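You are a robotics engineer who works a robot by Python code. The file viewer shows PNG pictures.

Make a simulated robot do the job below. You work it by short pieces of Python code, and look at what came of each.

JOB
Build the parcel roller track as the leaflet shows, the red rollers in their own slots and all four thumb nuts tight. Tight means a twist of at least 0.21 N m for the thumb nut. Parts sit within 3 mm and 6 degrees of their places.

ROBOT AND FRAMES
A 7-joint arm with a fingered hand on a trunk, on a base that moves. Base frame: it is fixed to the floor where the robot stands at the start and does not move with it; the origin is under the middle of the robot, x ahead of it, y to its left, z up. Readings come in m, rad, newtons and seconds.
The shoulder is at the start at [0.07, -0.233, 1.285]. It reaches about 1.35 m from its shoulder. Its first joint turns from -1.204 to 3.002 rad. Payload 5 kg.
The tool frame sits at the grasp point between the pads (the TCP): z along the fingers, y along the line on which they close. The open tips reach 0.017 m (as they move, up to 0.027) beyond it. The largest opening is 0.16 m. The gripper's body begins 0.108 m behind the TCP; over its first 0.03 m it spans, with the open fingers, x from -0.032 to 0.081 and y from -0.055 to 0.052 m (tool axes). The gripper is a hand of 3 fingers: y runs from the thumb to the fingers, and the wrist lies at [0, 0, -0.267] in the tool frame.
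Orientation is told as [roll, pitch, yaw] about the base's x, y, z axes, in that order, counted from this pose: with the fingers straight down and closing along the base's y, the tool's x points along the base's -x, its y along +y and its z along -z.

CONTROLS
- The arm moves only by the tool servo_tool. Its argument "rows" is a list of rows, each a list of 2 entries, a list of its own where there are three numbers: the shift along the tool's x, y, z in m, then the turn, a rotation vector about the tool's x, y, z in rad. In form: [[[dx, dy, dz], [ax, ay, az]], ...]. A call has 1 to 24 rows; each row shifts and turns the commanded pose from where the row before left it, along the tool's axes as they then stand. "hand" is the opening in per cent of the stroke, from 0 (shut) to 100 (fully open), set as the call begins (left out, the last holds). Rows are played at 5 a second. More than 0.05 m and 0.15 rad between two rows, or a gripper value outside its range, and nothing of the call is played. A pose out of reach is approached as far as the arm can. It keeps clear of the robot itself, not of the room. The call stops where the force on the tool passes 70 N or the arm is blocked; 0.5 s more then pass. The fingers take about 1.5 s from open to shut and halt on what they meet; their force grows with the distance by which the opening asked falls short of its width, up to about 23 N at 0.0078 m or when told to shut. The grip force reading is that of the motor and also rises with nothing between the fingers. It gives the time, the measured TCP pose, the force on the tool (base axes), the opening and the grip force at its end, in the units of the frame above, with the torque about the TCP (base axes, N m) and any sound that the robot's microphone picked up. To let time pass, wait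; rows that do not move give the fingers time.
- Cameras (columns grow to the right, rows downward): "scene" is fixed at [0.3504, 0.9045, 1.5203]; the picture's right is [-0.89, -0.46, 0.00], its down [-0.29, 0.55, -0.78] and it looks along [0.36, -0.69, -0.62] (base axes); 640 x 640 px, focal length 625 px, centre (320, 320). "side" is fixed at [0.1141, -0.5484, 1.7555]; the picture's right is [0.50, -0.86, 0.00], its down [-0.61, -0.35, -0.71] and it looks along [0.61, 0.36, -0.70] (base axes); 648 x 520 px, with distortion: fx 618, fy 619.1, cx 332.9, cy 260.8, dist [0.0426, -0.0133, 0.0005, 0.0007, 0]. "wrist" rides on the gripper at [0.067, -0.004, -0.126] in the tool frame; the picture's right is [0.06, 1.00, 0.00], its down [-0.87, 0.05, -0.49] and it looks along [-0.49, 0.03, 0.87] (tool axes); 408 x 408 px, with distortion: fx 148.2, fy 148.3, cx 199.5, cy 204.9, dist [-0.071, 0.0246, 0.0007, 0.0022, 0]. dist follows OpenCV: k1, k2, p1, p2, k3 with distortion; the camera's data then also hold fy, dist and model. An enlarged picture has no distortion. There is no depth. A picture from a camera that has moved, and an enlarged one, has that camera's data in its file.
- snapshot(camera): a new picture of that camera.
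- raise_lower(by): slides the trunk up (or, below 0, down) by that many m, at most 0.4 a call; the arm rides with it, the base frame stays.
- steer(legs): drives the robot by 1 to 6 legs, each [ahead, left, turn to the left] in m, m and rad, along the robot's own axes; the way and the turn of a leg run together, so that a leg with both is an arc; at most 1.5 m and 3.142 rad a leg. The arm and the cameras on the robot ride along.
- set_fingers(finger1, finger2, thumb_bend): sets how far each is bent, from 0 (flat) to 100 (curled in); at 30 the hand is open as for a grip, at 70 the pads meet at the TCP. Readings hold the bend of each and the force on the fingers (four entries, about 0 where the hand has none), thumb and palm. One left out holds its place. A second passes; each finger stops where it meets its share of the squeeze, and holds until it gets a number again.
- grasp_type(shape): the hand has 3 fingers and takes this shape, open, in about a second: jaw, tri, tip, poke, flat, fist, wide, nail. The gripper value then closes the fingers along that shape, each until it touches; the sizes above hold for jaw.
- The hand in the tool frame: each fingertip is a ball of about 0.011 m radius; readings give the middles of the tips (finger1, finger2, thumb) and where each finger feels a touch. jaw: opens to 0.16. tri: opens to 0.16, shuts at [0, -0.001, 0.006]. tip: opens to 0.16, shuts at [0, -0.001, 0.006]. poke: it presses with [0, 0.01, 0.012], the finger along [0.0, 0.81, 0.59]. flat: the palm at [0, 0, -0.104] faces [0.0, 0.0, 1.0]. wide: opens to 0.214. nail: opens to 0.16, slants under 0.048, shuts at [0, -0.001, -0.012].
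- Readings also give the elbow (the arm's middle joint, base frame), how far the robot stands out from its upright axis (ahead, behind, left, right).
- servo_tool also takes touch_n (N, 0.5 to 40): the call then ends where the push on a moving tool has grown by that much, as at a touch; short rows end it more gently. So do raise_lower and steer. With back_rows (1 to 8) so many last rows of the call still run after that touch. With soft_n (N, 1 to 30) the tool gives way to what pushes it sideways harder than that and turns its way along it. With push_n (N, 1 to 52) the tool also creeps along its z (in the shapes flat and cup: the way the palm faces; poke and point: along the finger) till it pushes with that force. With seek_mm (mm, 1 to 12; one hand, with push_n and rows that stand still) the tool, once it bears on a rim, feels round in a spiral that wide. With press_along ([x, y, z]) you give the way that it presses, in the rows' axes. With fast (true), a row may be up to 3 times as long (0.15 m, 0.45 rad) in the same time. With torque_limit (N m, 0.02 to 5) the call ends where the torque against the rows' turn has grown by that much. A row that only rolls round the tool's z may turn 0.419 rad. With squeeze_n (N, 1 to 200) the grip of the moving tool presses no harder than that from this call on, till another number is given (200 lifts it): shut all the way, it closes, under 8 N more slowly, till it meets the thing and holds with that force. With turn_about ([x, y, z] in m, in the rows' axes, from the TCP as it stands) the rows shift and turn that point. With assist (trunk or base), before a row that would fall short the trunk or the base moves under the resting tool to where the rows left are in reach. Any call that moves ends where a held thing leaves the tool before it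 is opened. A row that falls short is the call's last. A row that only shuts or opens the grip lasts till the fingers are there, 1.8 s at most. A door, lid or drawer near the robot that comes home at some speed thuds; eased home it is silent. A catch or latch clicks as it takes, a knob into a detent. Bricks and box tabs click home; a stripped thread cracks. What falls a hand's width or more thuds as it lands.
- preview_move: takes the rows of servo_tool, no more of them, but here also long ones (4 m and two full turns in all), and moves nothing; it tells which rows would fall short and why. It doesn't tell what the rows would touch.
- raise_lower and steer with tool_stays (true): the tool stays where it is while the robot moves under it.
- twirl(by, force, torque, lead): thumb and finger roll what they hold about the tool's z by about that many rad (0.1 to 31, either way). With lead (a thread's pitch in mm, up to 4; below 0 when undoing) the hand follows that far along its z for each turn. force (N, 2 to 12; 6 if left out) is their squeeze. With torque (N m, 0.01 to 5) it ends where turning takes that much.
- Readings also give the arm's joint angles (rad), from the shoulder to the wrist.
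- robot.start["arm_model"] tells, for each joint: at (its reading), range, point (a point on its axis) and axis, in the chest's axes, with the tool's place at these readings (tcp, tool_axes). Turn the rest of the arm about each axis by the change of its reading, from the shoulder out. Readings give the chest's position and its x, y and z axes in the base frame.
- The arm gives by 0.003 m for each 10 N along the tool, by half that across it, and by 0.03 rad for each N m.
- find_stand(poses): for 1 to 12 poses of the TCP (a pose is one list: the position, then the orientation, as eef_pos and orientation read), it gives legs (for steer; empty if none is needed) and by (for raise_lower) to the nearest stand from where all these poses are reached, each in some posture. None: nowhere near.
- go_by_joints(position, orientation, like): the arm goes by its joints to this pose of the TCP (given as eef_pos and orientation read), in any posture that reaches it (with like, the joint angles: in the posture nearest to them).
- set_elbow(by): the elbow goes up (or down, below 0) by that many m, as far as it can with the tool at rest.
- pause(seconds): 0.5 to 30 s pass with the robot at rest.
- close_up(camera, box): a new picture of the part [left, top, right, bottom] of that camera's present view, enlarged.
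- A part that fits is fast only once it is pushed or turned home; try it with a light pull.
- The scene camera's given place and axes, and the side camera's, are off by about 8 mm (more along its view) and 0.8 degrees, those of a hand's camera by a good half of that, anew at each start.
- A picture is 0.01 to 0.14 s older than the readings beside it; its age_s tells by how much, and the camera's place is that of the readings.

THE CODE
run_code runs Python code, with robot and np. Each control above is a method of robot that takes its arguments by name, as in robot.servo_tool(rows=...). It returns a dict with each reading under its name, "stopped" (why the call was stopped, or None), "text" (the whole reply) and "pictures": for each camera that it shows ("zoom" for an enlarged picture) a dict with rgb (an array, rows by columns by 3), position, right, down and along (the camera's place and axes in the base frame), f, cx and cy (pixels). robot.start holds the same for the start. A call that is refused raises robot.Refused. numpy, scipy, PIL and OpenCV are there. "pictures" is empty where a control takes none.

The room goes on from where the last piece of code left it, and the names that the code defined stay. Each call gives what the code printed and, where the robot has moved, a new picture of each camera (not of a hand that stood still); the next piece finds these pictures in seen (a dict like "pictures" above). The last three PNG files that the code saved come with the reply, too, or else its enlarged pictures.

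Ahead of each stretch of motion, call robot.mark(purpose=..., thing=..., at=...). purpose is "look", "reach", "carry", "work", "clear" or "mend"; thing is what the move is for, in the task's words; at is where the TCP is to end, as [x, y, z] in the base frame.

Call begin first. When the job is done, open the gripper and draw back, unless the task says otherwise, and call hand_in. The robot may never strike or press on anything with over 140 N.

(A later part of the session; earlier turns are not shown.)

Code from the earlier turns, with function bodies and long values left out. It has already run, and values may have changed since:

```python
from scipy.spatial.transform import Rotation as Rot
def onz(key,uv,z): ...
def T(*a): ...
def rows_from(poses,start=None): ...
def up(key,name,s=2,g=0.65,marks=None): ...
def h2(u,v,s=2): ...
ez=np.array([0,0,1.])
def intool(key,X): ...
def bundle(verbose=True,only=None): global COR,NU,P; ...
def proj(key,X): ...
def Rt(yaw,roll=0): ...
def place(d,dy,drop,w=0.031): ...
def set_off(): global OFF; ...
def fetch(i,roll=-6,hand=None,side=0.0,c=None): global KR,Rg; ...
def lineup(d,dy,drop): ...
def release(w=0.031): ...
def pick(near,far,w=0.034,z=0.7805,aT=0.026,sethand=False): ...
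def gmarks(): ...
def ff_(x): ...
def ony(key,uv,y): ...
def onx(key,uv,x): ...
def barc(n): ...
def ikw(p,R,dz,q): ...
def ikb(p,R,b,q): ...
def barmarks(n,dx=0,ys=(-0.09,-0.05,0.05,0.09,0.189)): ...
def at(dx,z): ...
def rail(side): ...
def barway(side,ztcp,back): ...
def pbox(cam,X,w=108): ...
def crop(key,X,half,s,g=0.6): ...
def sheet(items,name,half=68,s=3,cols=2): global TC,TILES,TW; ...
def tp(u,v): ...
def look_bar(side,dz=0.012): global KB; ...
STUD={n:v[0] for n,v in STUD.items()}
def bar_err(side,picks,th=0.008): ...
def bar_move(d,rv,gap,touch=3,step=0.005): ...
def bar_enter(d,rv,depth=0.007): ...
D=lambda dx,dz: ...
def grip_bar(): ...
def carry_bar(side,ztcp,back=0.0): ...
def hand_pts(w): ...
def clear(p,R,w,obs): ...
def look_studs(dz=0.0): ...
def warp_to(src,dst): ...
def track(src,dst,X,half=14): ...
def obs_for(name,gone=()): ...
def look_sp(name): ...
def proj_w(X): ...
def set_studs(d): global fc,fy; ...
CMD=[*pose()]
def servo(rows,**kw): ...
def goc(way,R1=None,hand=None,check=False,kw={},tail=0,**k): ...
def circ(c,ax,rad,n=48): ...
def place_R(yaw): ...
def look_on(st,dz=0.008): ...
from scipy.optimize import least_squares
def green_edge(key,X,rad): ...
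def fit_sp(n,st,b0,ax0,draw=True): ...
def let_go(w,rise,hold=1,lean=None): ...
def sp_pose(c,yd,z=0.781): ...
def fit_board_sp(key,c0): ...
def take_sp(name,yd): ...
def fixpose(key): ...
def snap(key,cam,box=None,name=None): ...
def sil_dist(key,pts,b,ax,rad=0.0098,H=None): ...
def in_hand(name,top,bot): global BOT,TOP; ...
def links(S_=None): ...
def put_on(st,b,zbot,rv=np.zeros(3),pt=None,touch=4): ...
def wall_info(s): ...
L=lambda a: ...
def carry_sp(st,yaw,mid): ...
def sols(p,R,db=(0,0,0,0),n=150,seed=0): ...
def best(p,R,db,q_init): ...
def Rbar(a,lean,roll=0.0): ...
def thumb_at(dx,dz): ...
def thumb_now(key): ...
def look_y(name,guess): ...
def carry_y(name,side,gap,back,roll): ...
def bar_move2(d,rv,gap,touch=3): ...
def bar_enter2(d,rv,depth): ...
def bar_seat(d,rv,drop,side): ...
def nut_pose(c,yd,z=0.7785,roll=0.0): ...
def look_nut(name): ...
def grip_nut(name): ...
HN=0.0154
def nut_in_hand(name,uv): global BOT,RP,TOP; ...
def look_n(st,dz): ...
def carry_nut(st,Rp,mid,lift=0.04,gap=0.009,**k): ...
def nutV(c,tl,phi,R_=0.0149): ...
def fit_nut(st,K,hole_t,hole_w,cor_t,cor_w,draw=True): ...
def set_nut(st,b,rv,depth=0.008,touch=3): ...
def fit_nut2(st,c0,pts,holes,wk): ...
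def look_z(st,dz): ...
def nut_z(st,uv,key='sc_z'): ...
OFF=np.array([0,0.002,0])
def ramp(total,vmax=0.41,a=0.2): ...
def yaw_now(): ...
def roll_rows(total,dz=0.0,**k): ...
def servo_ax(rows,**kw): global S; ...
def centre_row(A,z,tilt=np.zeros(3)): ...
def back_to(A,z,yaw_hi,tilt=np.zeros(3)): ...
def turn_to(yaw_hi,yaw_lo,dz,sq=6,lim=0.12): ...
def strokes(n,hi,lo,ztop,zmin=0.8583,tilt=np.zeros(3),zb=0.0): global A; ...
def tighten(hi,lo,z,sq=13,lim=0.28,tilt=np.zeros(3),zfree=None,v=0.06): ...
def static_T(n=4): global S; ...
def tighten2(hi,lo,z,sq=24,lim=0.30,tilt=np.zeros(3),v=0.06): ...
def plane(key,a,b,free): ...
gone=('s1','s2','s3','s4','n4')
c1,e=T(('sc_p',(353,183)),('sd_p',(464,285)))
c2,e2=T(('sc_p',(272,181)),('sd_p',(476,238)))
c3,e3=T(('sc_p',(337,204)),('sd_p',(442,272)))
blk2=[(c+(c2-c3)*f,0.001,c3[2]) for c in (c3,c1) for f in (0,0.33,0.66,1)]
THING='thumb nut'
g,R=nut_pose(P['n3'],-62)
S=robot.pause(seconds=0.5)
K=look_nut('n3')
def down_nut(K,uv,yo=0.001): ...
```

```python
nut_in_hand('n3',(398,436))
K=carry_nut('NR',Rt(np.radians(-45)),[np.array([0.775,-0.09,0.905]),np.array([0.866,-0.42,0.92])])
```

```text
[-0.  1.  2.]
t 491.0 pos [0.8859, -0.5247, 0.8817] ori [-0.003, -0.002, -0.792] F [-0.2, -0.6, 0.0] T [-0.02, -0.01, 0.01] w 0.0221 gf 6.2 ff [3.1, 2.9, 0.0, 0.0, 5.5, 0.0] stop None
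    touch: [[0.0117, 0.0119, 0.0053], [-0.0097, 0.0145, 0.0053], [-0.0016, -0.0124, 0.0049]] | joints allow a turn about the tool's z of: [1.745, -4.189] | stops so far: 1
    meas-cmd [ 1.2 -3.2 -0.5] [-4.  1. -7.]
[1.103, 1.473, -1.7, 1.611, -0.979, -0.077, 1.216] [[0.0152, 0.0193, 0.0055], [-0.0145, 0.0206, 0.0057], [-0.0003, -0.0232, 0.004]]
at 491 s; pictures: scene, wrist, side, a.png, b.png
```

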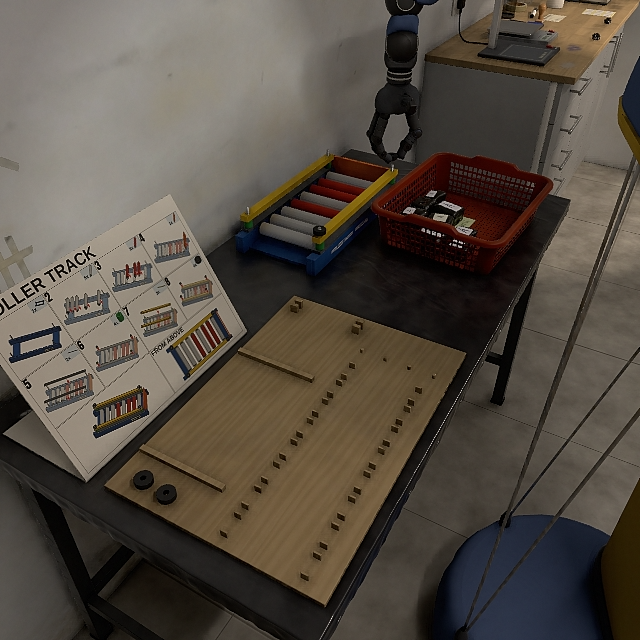

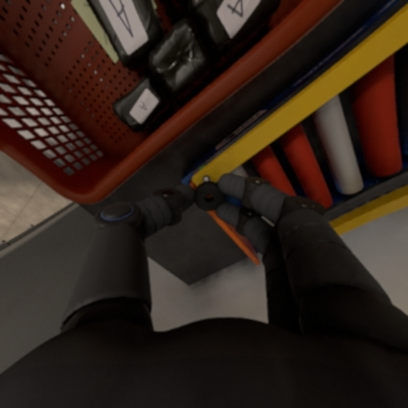

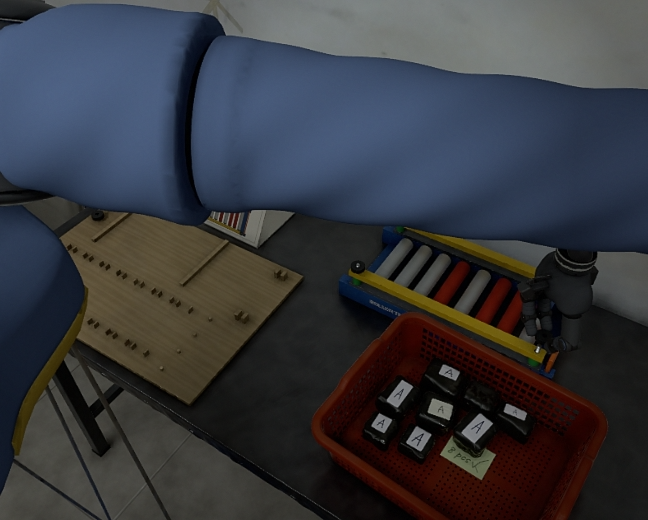

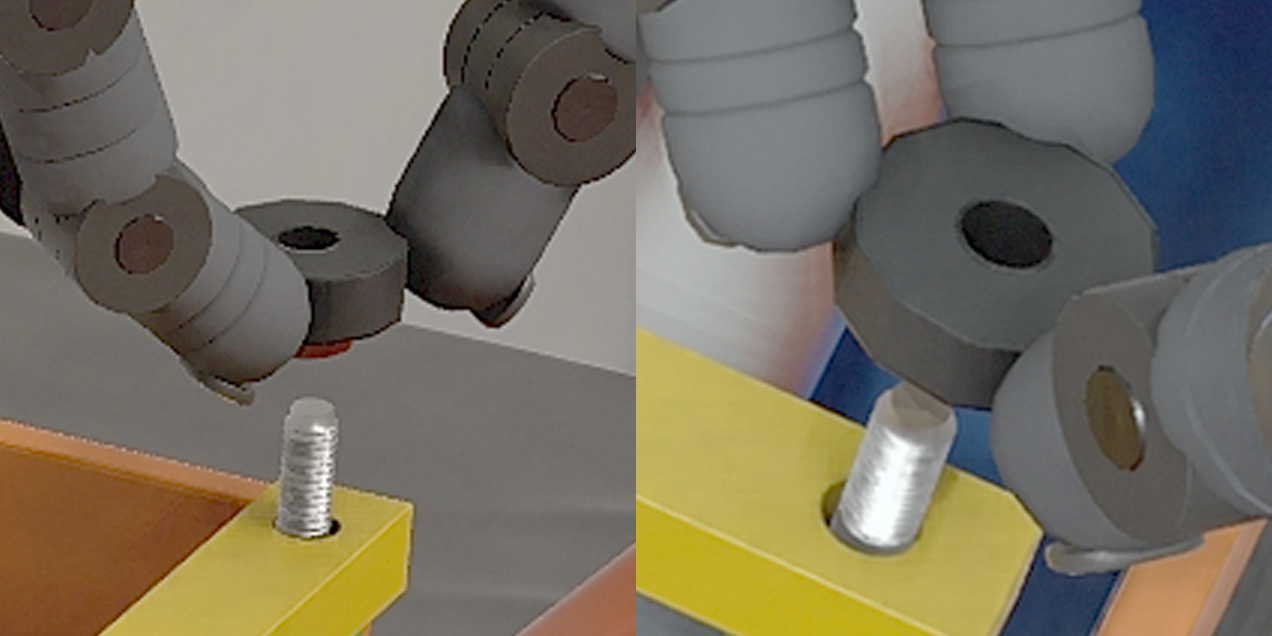

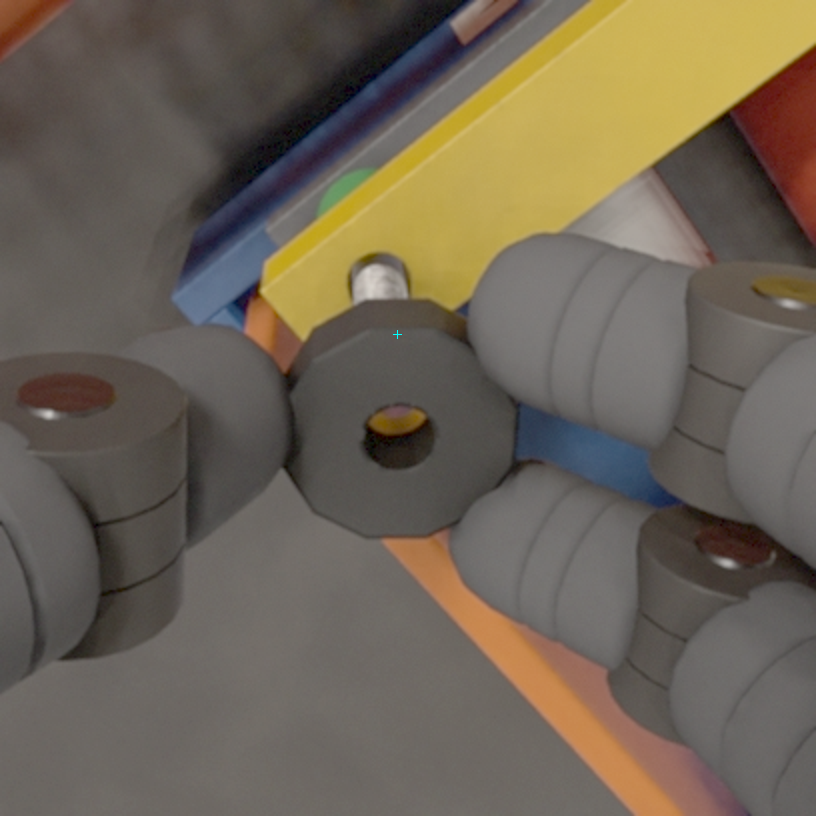

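```python
st_,e=T(tp(312,406),tp(922,403)); print('stud seen - STUD',np.round((st_-STUD['NR'])*1000,2),e)
b,ax=fit_nut('NR',K,[(309,238),(1007,234)],(399,436),[(958,118),(886,150),(856,205),(862,270),(908,325),(975,348),(1158,235),(1120,165),(405,258),(330,282)],[(369,329),(440,327),(318,353),(287,467),(315,512),(372,537),(430,536),(516,458),(517,404)])
snap('sc_z','scene',pbox('sc0',STUD['NR']+0.012*ez,36)); snap('sd_z','side',pbox('sd0',STUD['NR']+0.012*ez,44))
up('sc_z','a.png',2,g=0.6,marks=[STUD['NR'],b,b+HN*ax]); up('sd_z','b.png',2,g=0.6,marks=[STUD['NR'],b,b+HN*ax])
```

```text
stud seen - STUD [-0.17 -0.    0.45] [0. 0.]
top-stud [ 3.06 -2.09 24.51] bottom-stud [ 3.34 -2.94  9.13] axis [-0.018  0.055  0.998] phi 5.0 wrist shift [ 0.  -1.1 -1.6] cost 31.3 [0.1 0.1]
at 491 s; pictures: a.png, b.png
```

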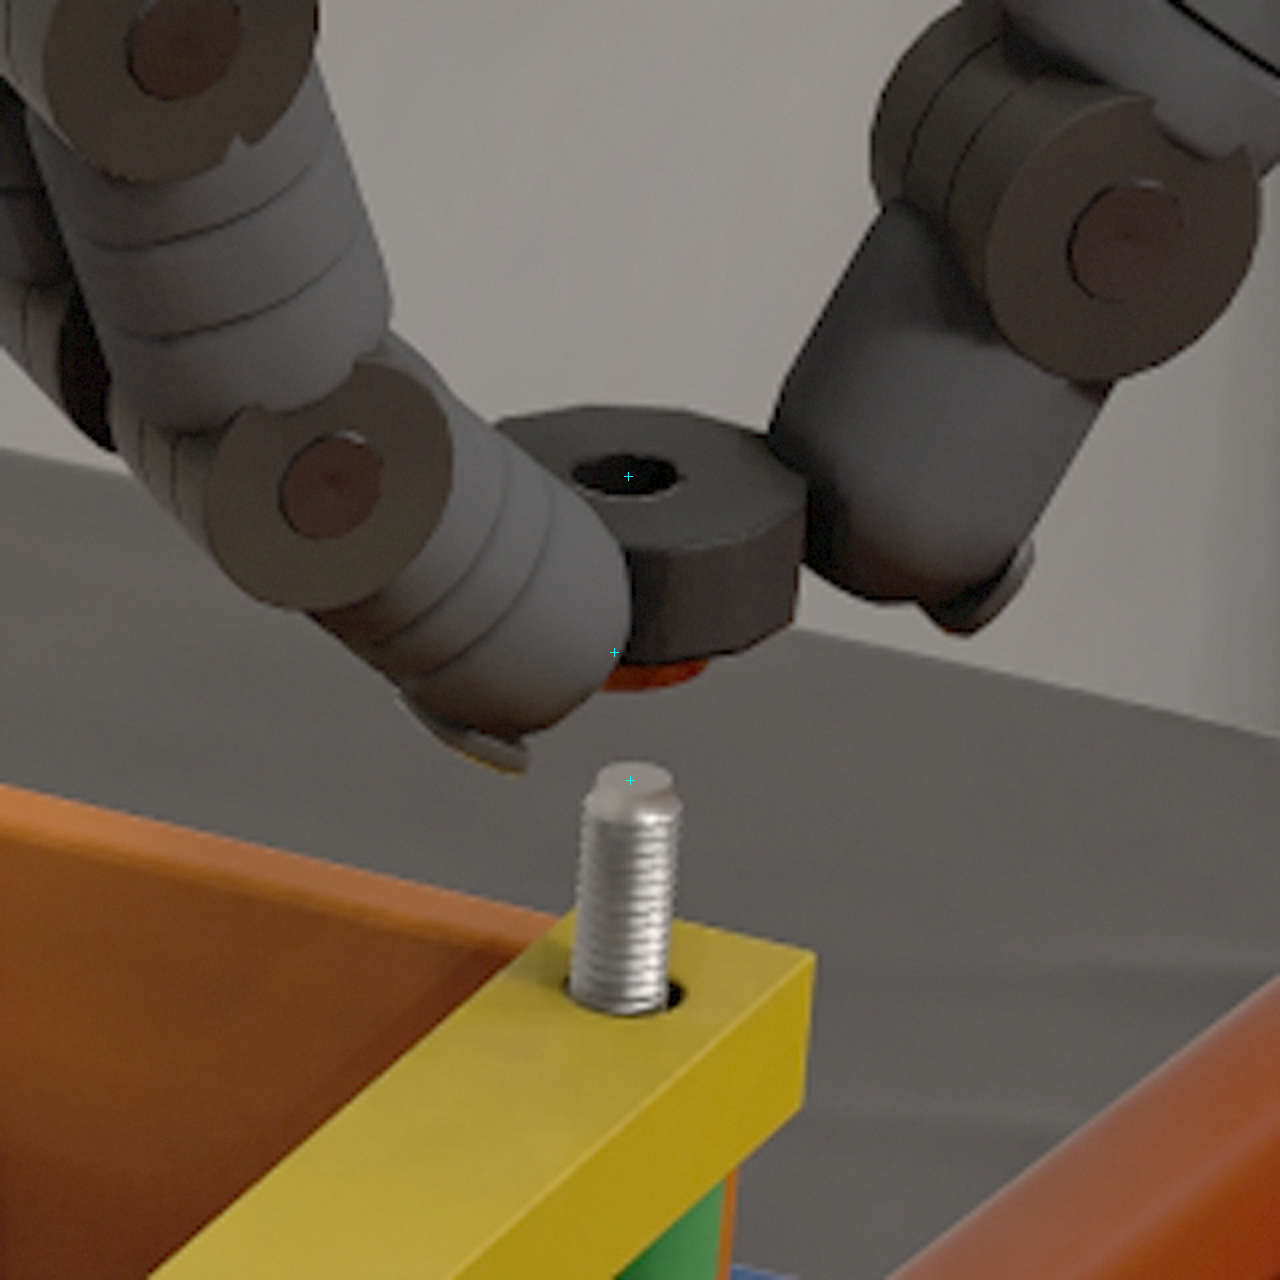

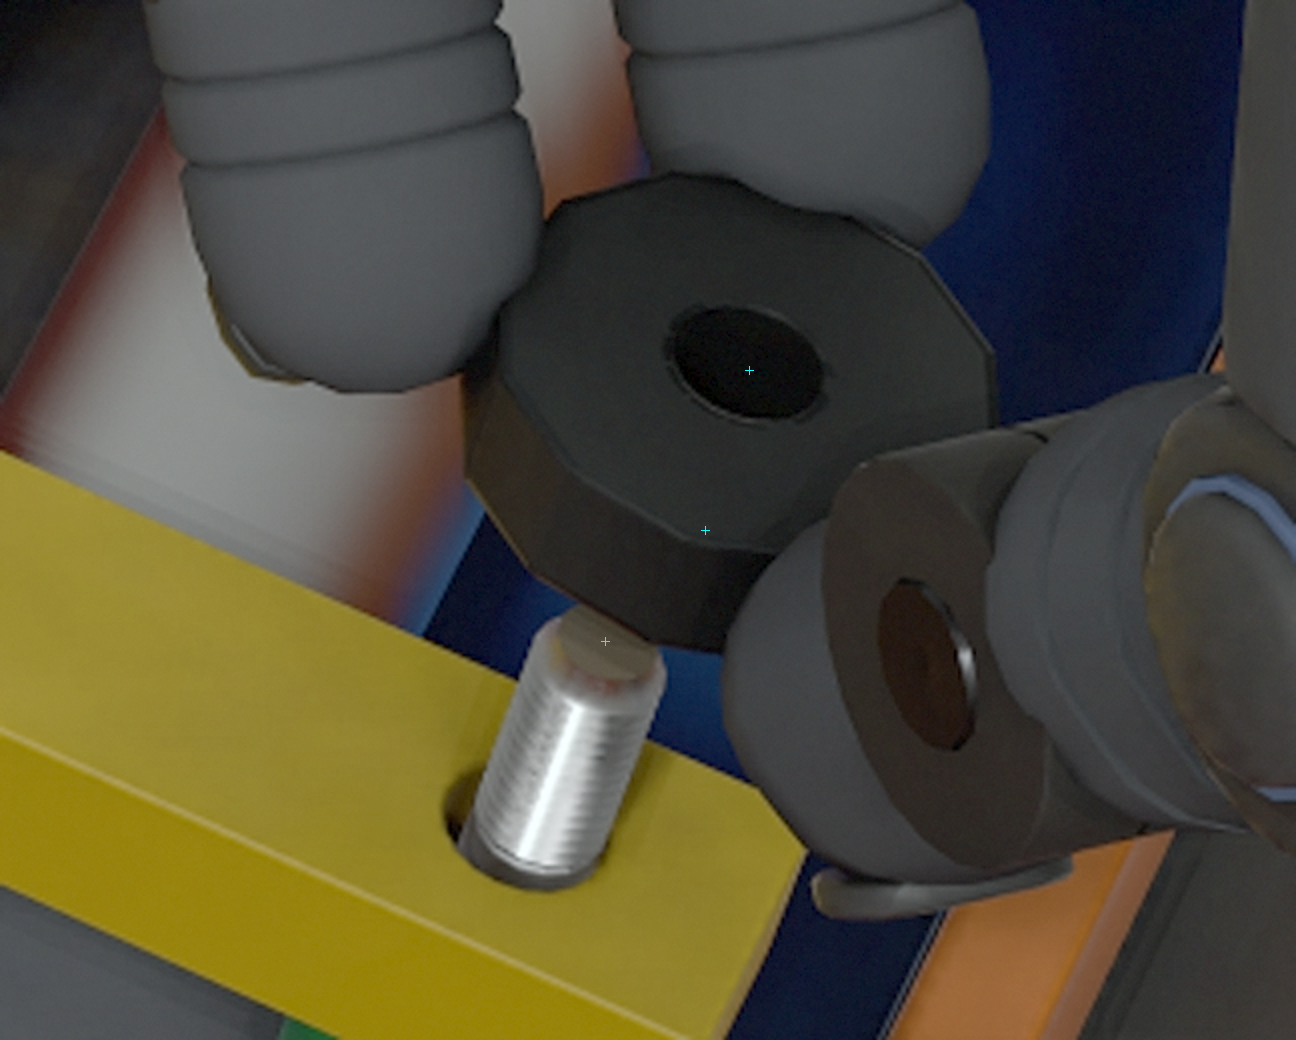

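```python
c,e1=T(('sc_z',h2(625,476)),('sd_z',h2(748,365))); s_,e2=T(('sc_z',h2(634,779)),('sd_z',h2(605,642)))
print(np.round((c-s_)*1000,2),e1,e2,np.round((s_-STUD['NR'])*1000,2))
b=STUD['NR']+(c-s_)-HN*ez
robot.mark(purpose='carry',thing=THING,at=[float(STUD['NR'][0]),float(STUD['NR'][1]),0.8607])
r=set_nut('NR',b,np.zeros(3),depth=0.015,touch=3)
look_z('NR',0.002); snap('sd_z','side',pbox('sd0',STUD['NR']+0.004*ez,44)); up('sd_z','c.png',2,g=0.6)
```

```text
[ 3.56 -1.91 24.41] [0.1 0.1] [0. 0.] [-0.3  -0.01  0.18]
t 493.2 pos [0.8805, -0.5224, 0.8725] ori [-0.003, -0.004, -0.792] F [0.0, -0.6, -0.4] T [-0.03, -0.04, 0.0] w 0.021 gf 6.7 ff [3.0, 3.3, 0.0, 0.0, 5.6, 0.1] stop stopped in row 9: the force on the tool changed by as much as was asked; the commanded pose now lies on the row's line, as far along as the tool got
    touch: [[0.011, 0.0128, 0.0057], [-0.0106, 0.0141, 0.0056], [-0.0018, -0.0129, 0.0036]] | joints allow a turn about the tool's z of: [1.745, -4.189] | stops so far: 1 | stopped in row 9: the force on the tool changed by as much as was asked; the commanded pose now lies on the row's line, as far along as the tool got
at 493 s; pictures: scene, wrist, side, a.png, b.png, c.png
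```

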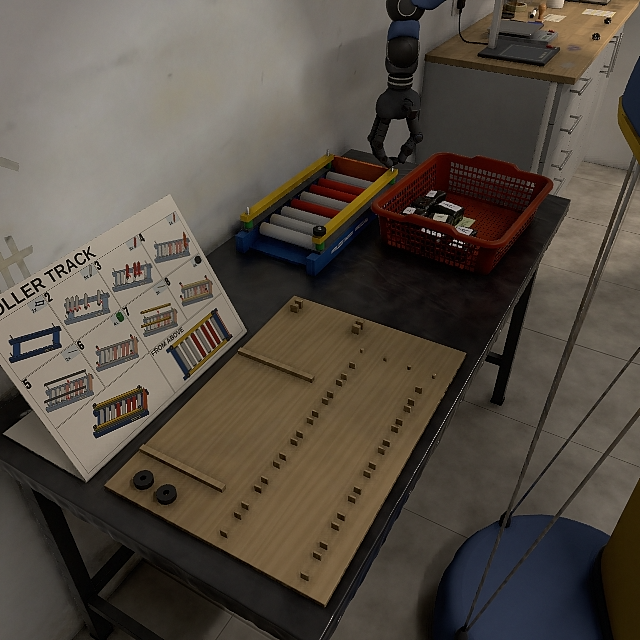

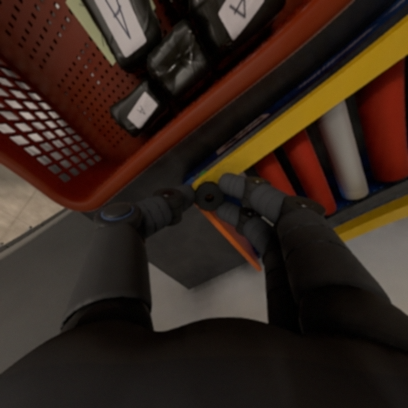

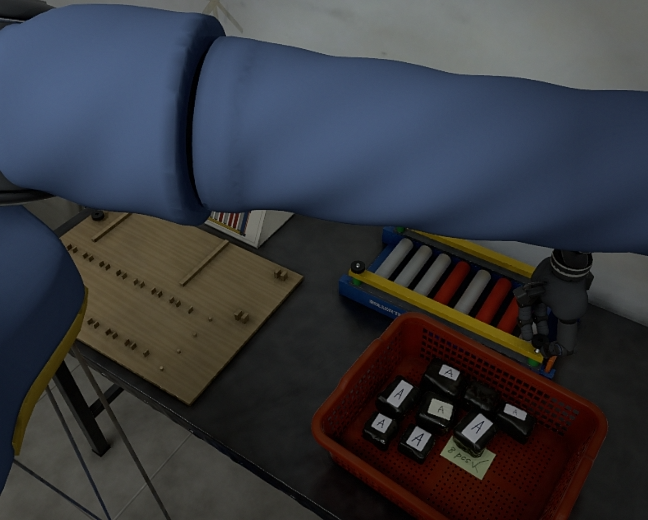

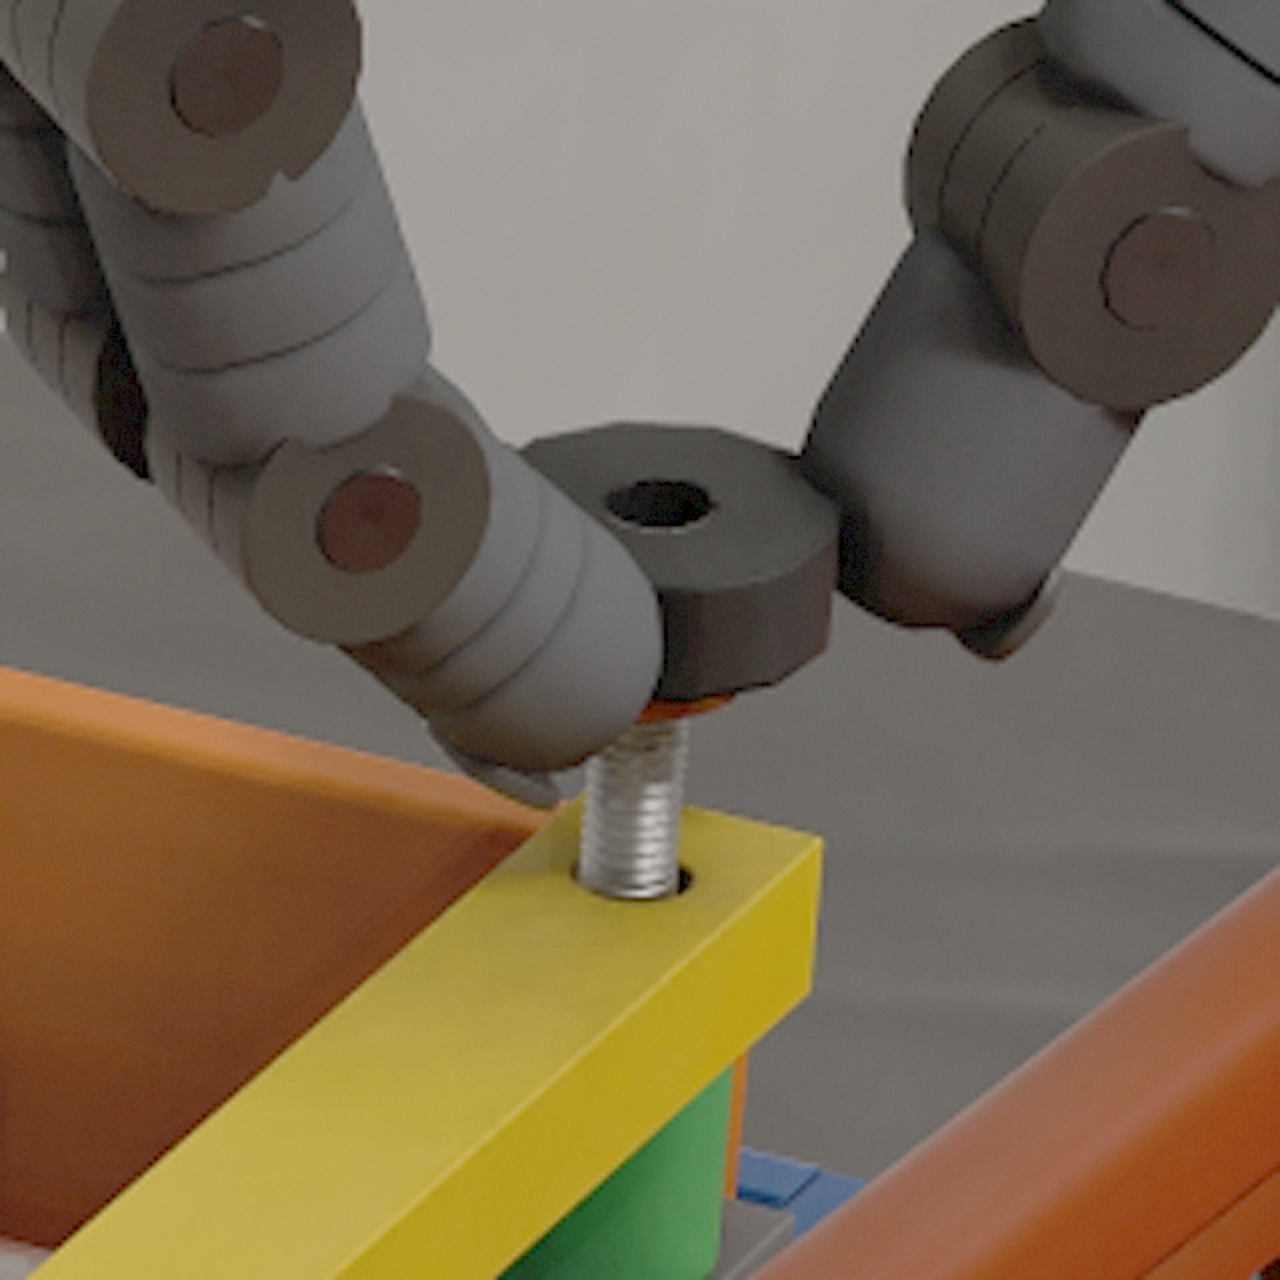

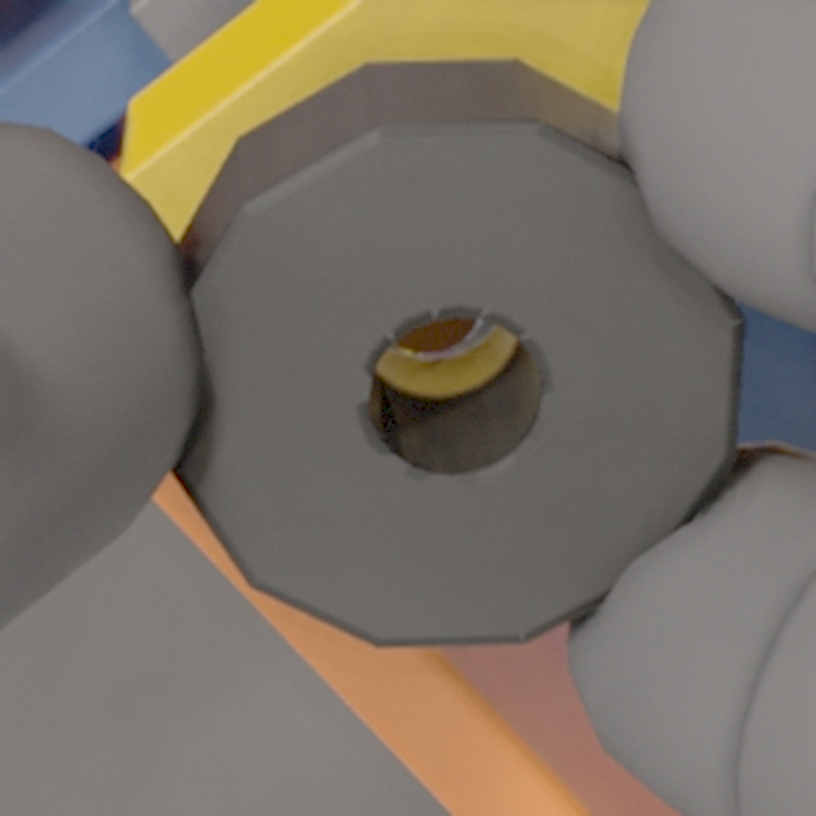

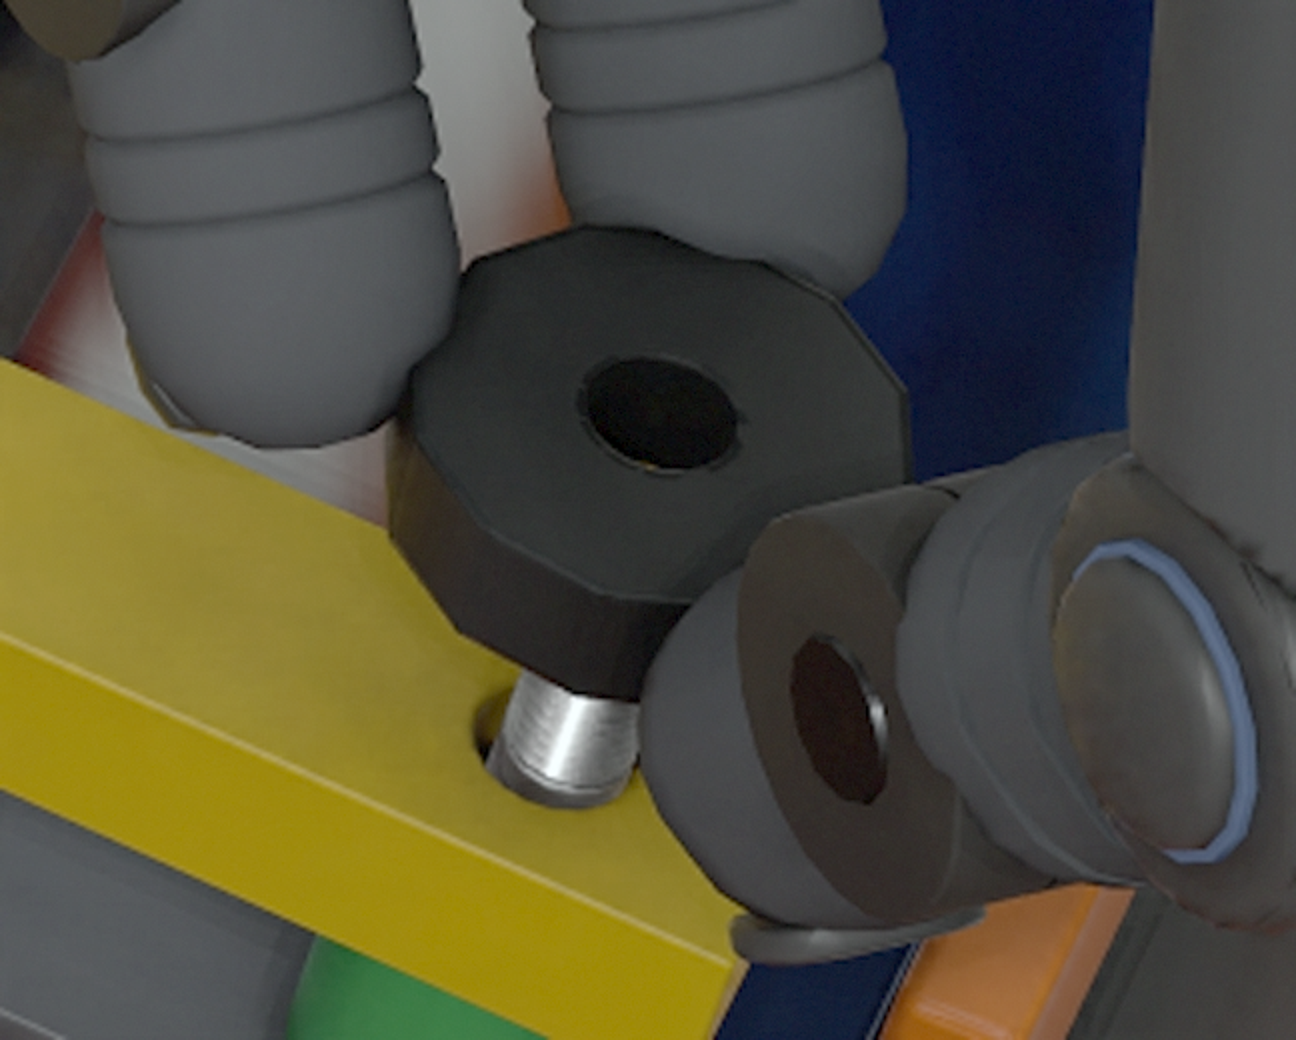

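```python
c,e1=T(('sc_z',h2(659,503)),('sd_z',h2(661,414))); print(np.round((c-s_)*1000,2),e1, CMD[0])
S=robot.pause(seconds=0.5); print(S['eef_pos'],S['mean force'])
cs=[(413,372),(421,445),(488,531),(598,594),(907,393),(840,304),(578,226),(470,262)]
def res(x):
    V,ax=nutV(c+x[3:6]*1e-3,x[:2]*0.01,x[2]*0.01); o=[]
    for u_ in cs: D=proj('sd_z',V)-h2(*u_); o+=list(D[np.argmin((D**2).sum(1))])
    for u_ in [(690,590),(770,578),(835,546),(838,502),(708,427),(615,423),(535,440)]: D=proj('sc_z',V)-h2(*u_); o+=list(D[np.argmin((D**2).sum(1))])
    return np.r_[o,x[3:6]*2]
bb=min((least_squares(res,[0,0,ph,0,0,0],loss='soft_l1') for ph in range(0,52,6)),key=lambda r:r.cost); print(np.round(bb.x,2),bb.cost,nutV(c,bb.x[:2]*0.01,0)[1])
```

```text
[-0.76  1.52 14.55] [0.1 0.1] [ 0.8805 -0.5224  0.8725]
[0.8804, -0.5223, 0.8726] [0.19, -0.38, 0.1]
[-6.22 -1.37 59.77  0.43 -0.08 -0.66] 44.43095018388698 [-0.0137  0.0622  0.998 ]
at 494 s; pictures: scene, wrist, side
```

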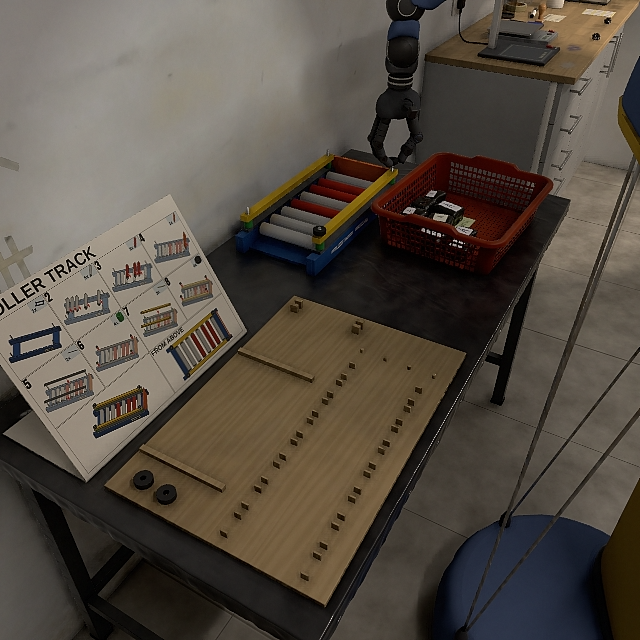

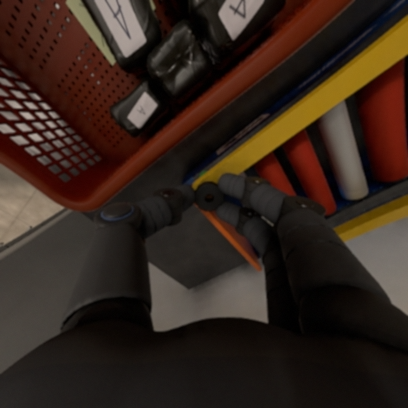

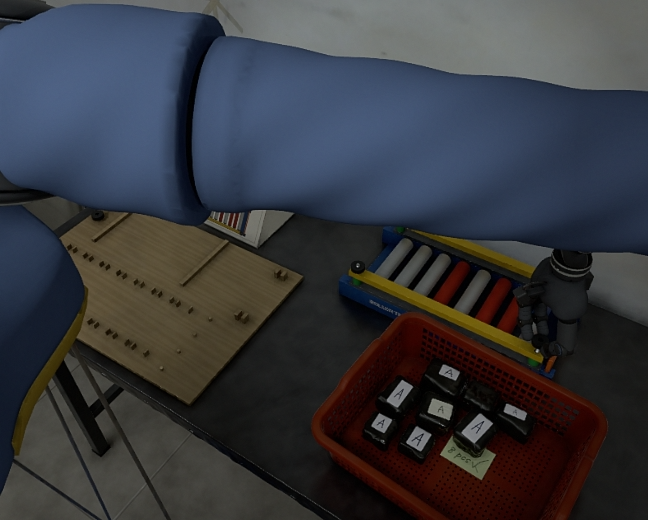

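```python
def ease_on(d,depth=0.0135,turn=0.35,touch=4,n=10):
    p,R=CMD; rows=[]; a0=p+R@OFF; Rk=R; 
    for i in range(n):
        dd=np.r_[np.array(d)*(0.6 if i==0 else 0.4 if i==1 else 0),-(0.0003 if i==0 else 0.0008 if i==1 else (depth-0.0011)/(n-2))]
        a=turn/n; rows.append([(Rk.T@dd).tolist(),[0,0,a]]); Rk=Rk@Rot.from_rotvec([0,0,a]).as_matrix()
    return servo_ax(rows,touch_n=touch)
r=ease_on([0.0007,-0.0009])
look_z('NR',0.002); snap('sd_z','side',pbox('sd0',STUD['NR']+0.004*ez,44)); up('sd_z','c.png',2,g=0.6)
```

```text
t 496.1 pos [0.8816, -0.5207, 0.8608] ori [-0.006, -0.004, -1.135] F [1.0, -2.6, 1.7] Tz -0.01 w 0.0215 ff [2.3, 4.4] 5.0 stop None []
at 496 s; pictures: scene, wrist, side, a.png, b.png, c.png
```

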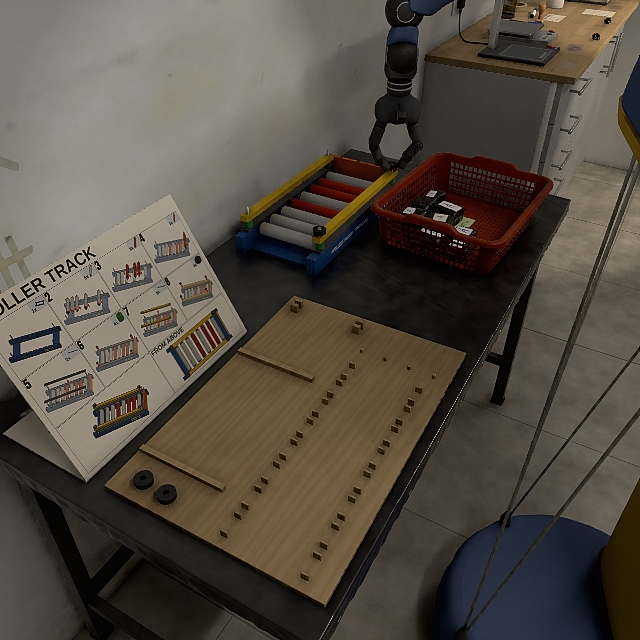

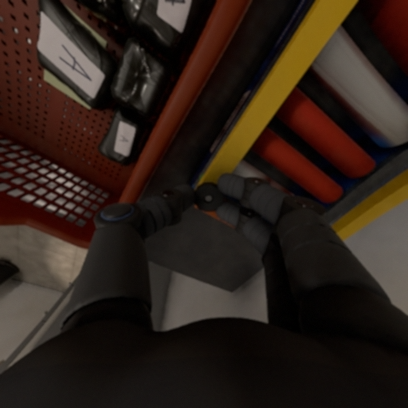

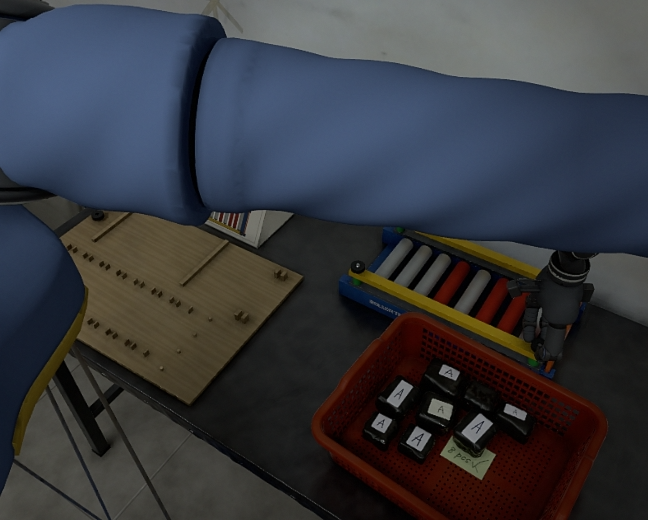

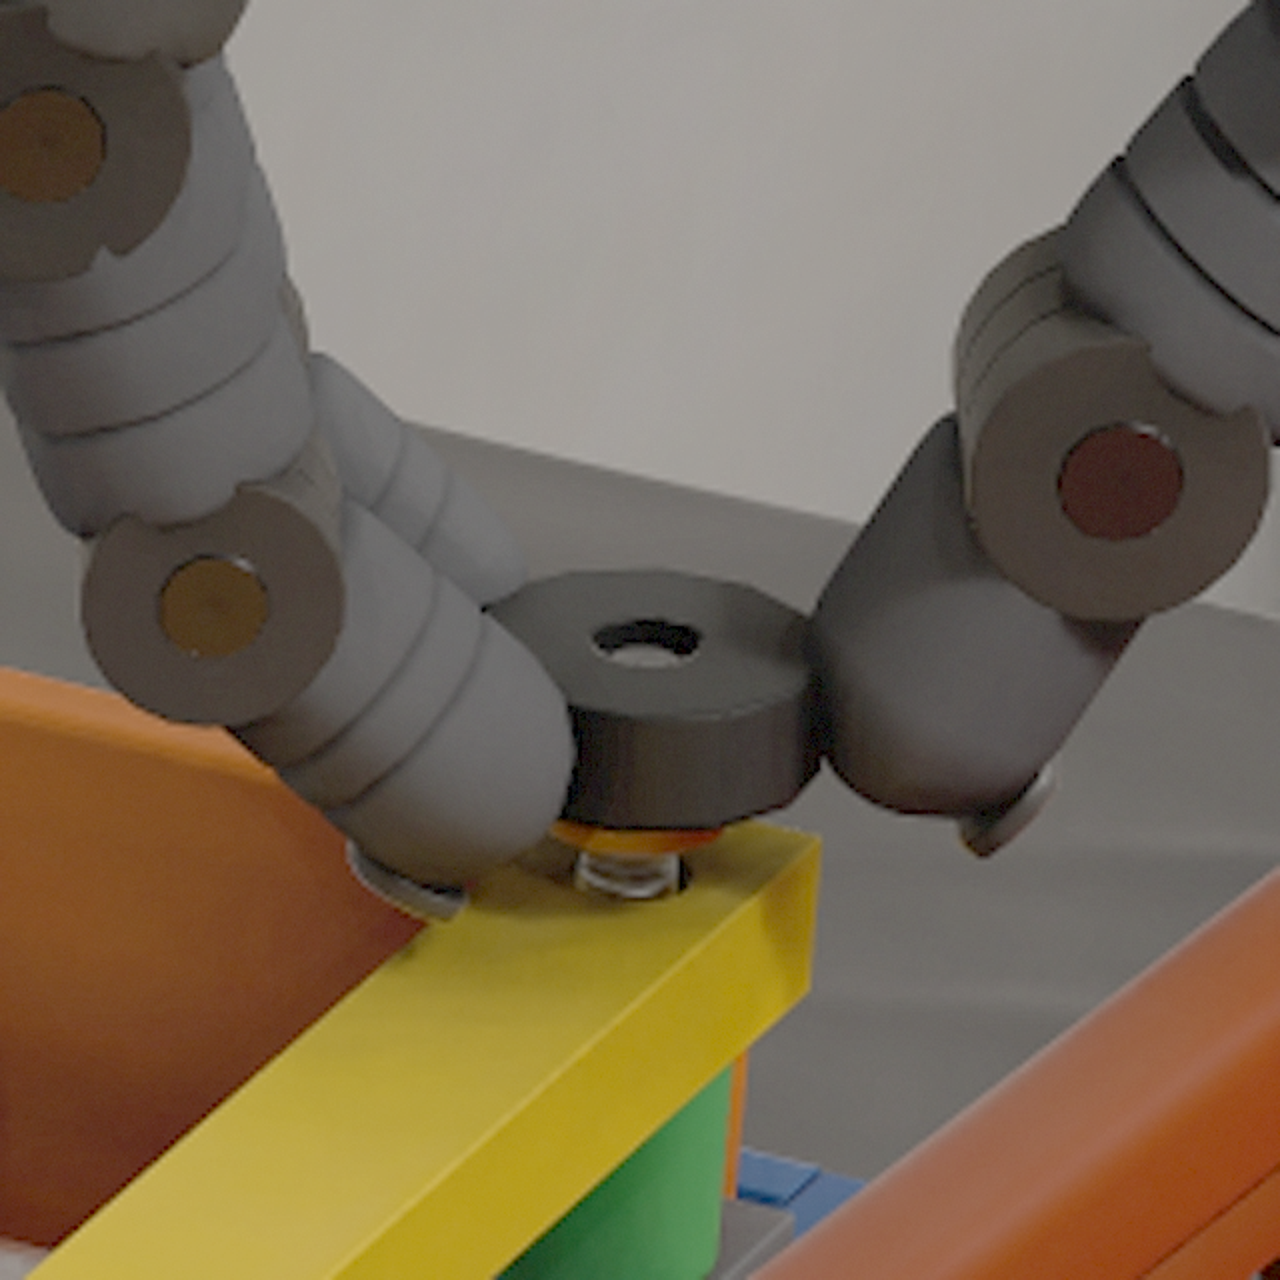

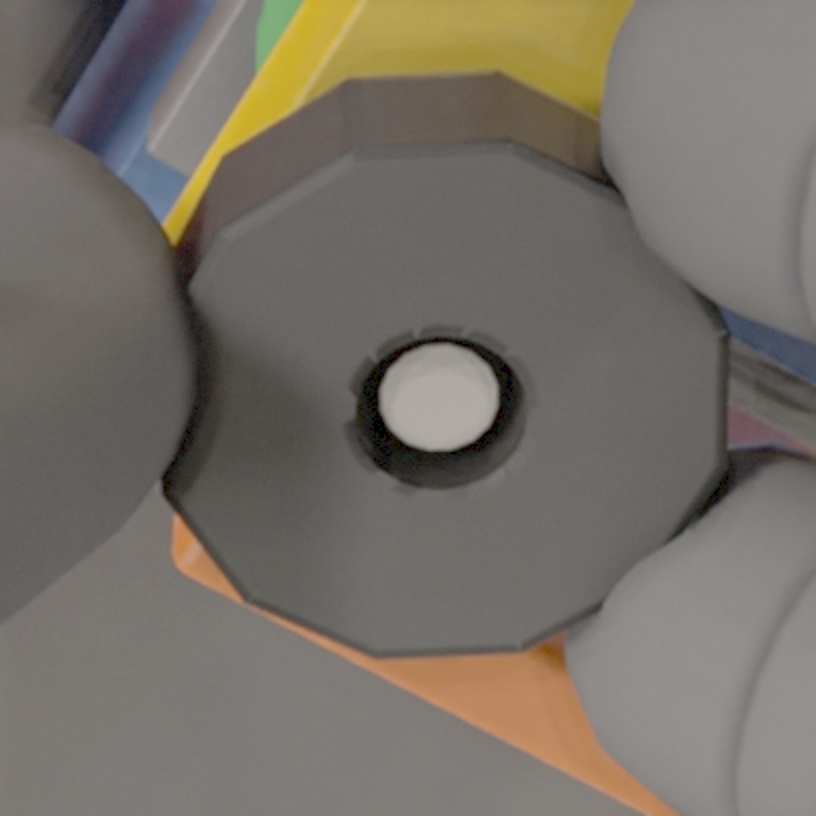

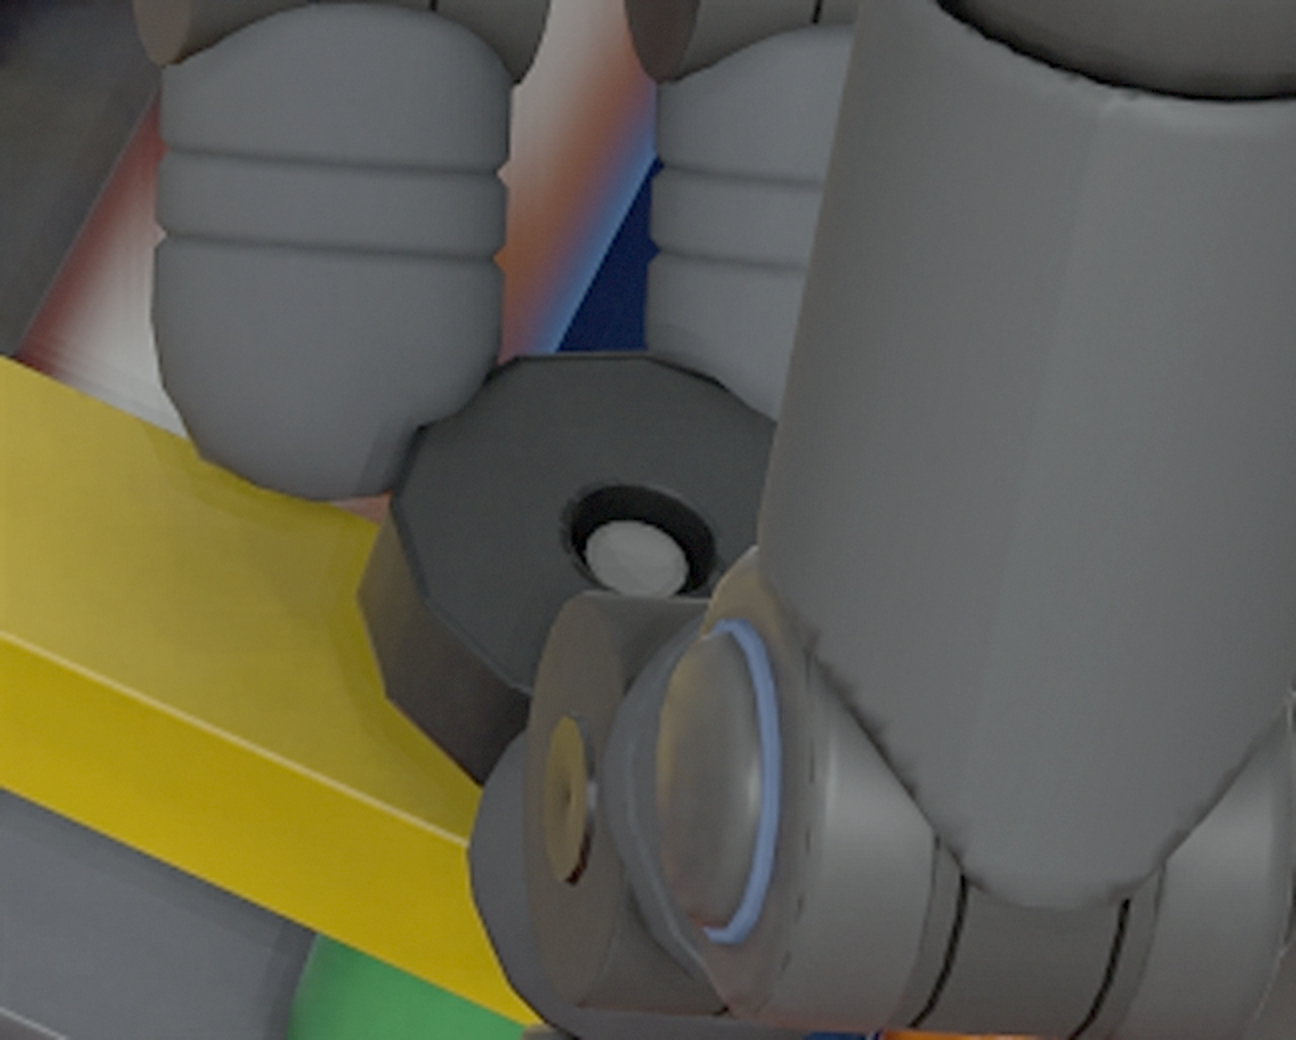

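```python
off=np.array(S['eef_pos'])-CMD[0]; print(np.round(off*1000,1))
A=np.array([0.8844,-0.5207])-0.7*off[:2]+np.array(S['ft_force'][:2])/8000; print(A,(CMD[0]+CMD[1]@OFF))
HI,LO=np.radians(175),np.radians(-130)
robot.mark(purpose='work',thing=THING,at=[0.8844,-0.5207,0.857])
r=servo_ax([centre_row(A,CMD[0][2])]+roll_rows(yaw_now()-LO,0.0002),torque_limit=0.12)
if not r['stopped']:
    r,ztop=strokes(2,HI,LO,0.8578); print(A,ztop)
look_z('NR',0.0)
```

```text
[0.8 2.  1.8]
[ 0.884  -0.5224] [ 0.8826 -0.5219  0.859 ]
t 497.4 pos [0.883, -0.5187, 0.8596] ori [-0.004, -0.001, -2.265] F [-0.2, 0.5, -0.7] Tz 0.03 w 0.0215 ff [2.4, 3.9] 4.6 stop None []
t 501.2 pos [0.8848, -0.5187, 0.8598] ori [-0.001, -0.003, 3.061] F [0.7, 0.0, -1.2] Tz 0.01 w 0.0283 ff [0.0, 0.0] 0.1 stop None []
t 505.7 pos [0.8833, -0.5195, 0.859] ori [-0.004, 0.001, -2.267] F [-1.2, -0.8, 0.1] Tz 0.01 w 0.0193 ff [2.6, 3.4] 5.6 stop None []
t 510.1 pos [0.8841, -0.519, 0.8598] ori [-0.001, -0.003, 3.061] F [0.4, -0.1, 0.3] Tz -0.01 w 0.0276 ff [0.0, 0.0] 0.1 stop None []
t 514.3 pos [0.8825, -0.5201, 0.8573] ori [-0.004, -0.001, -2.268] F [-0.5, -0.5, 0.7] Tz 0.03 w 0.0185 ff [3.7, 4.2] 5.9 stop None []
[ 0.8837 -0.5225] 0.8556819444444445
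at 514 s; pictures: scene, wrist, side, a.png, b.png
```

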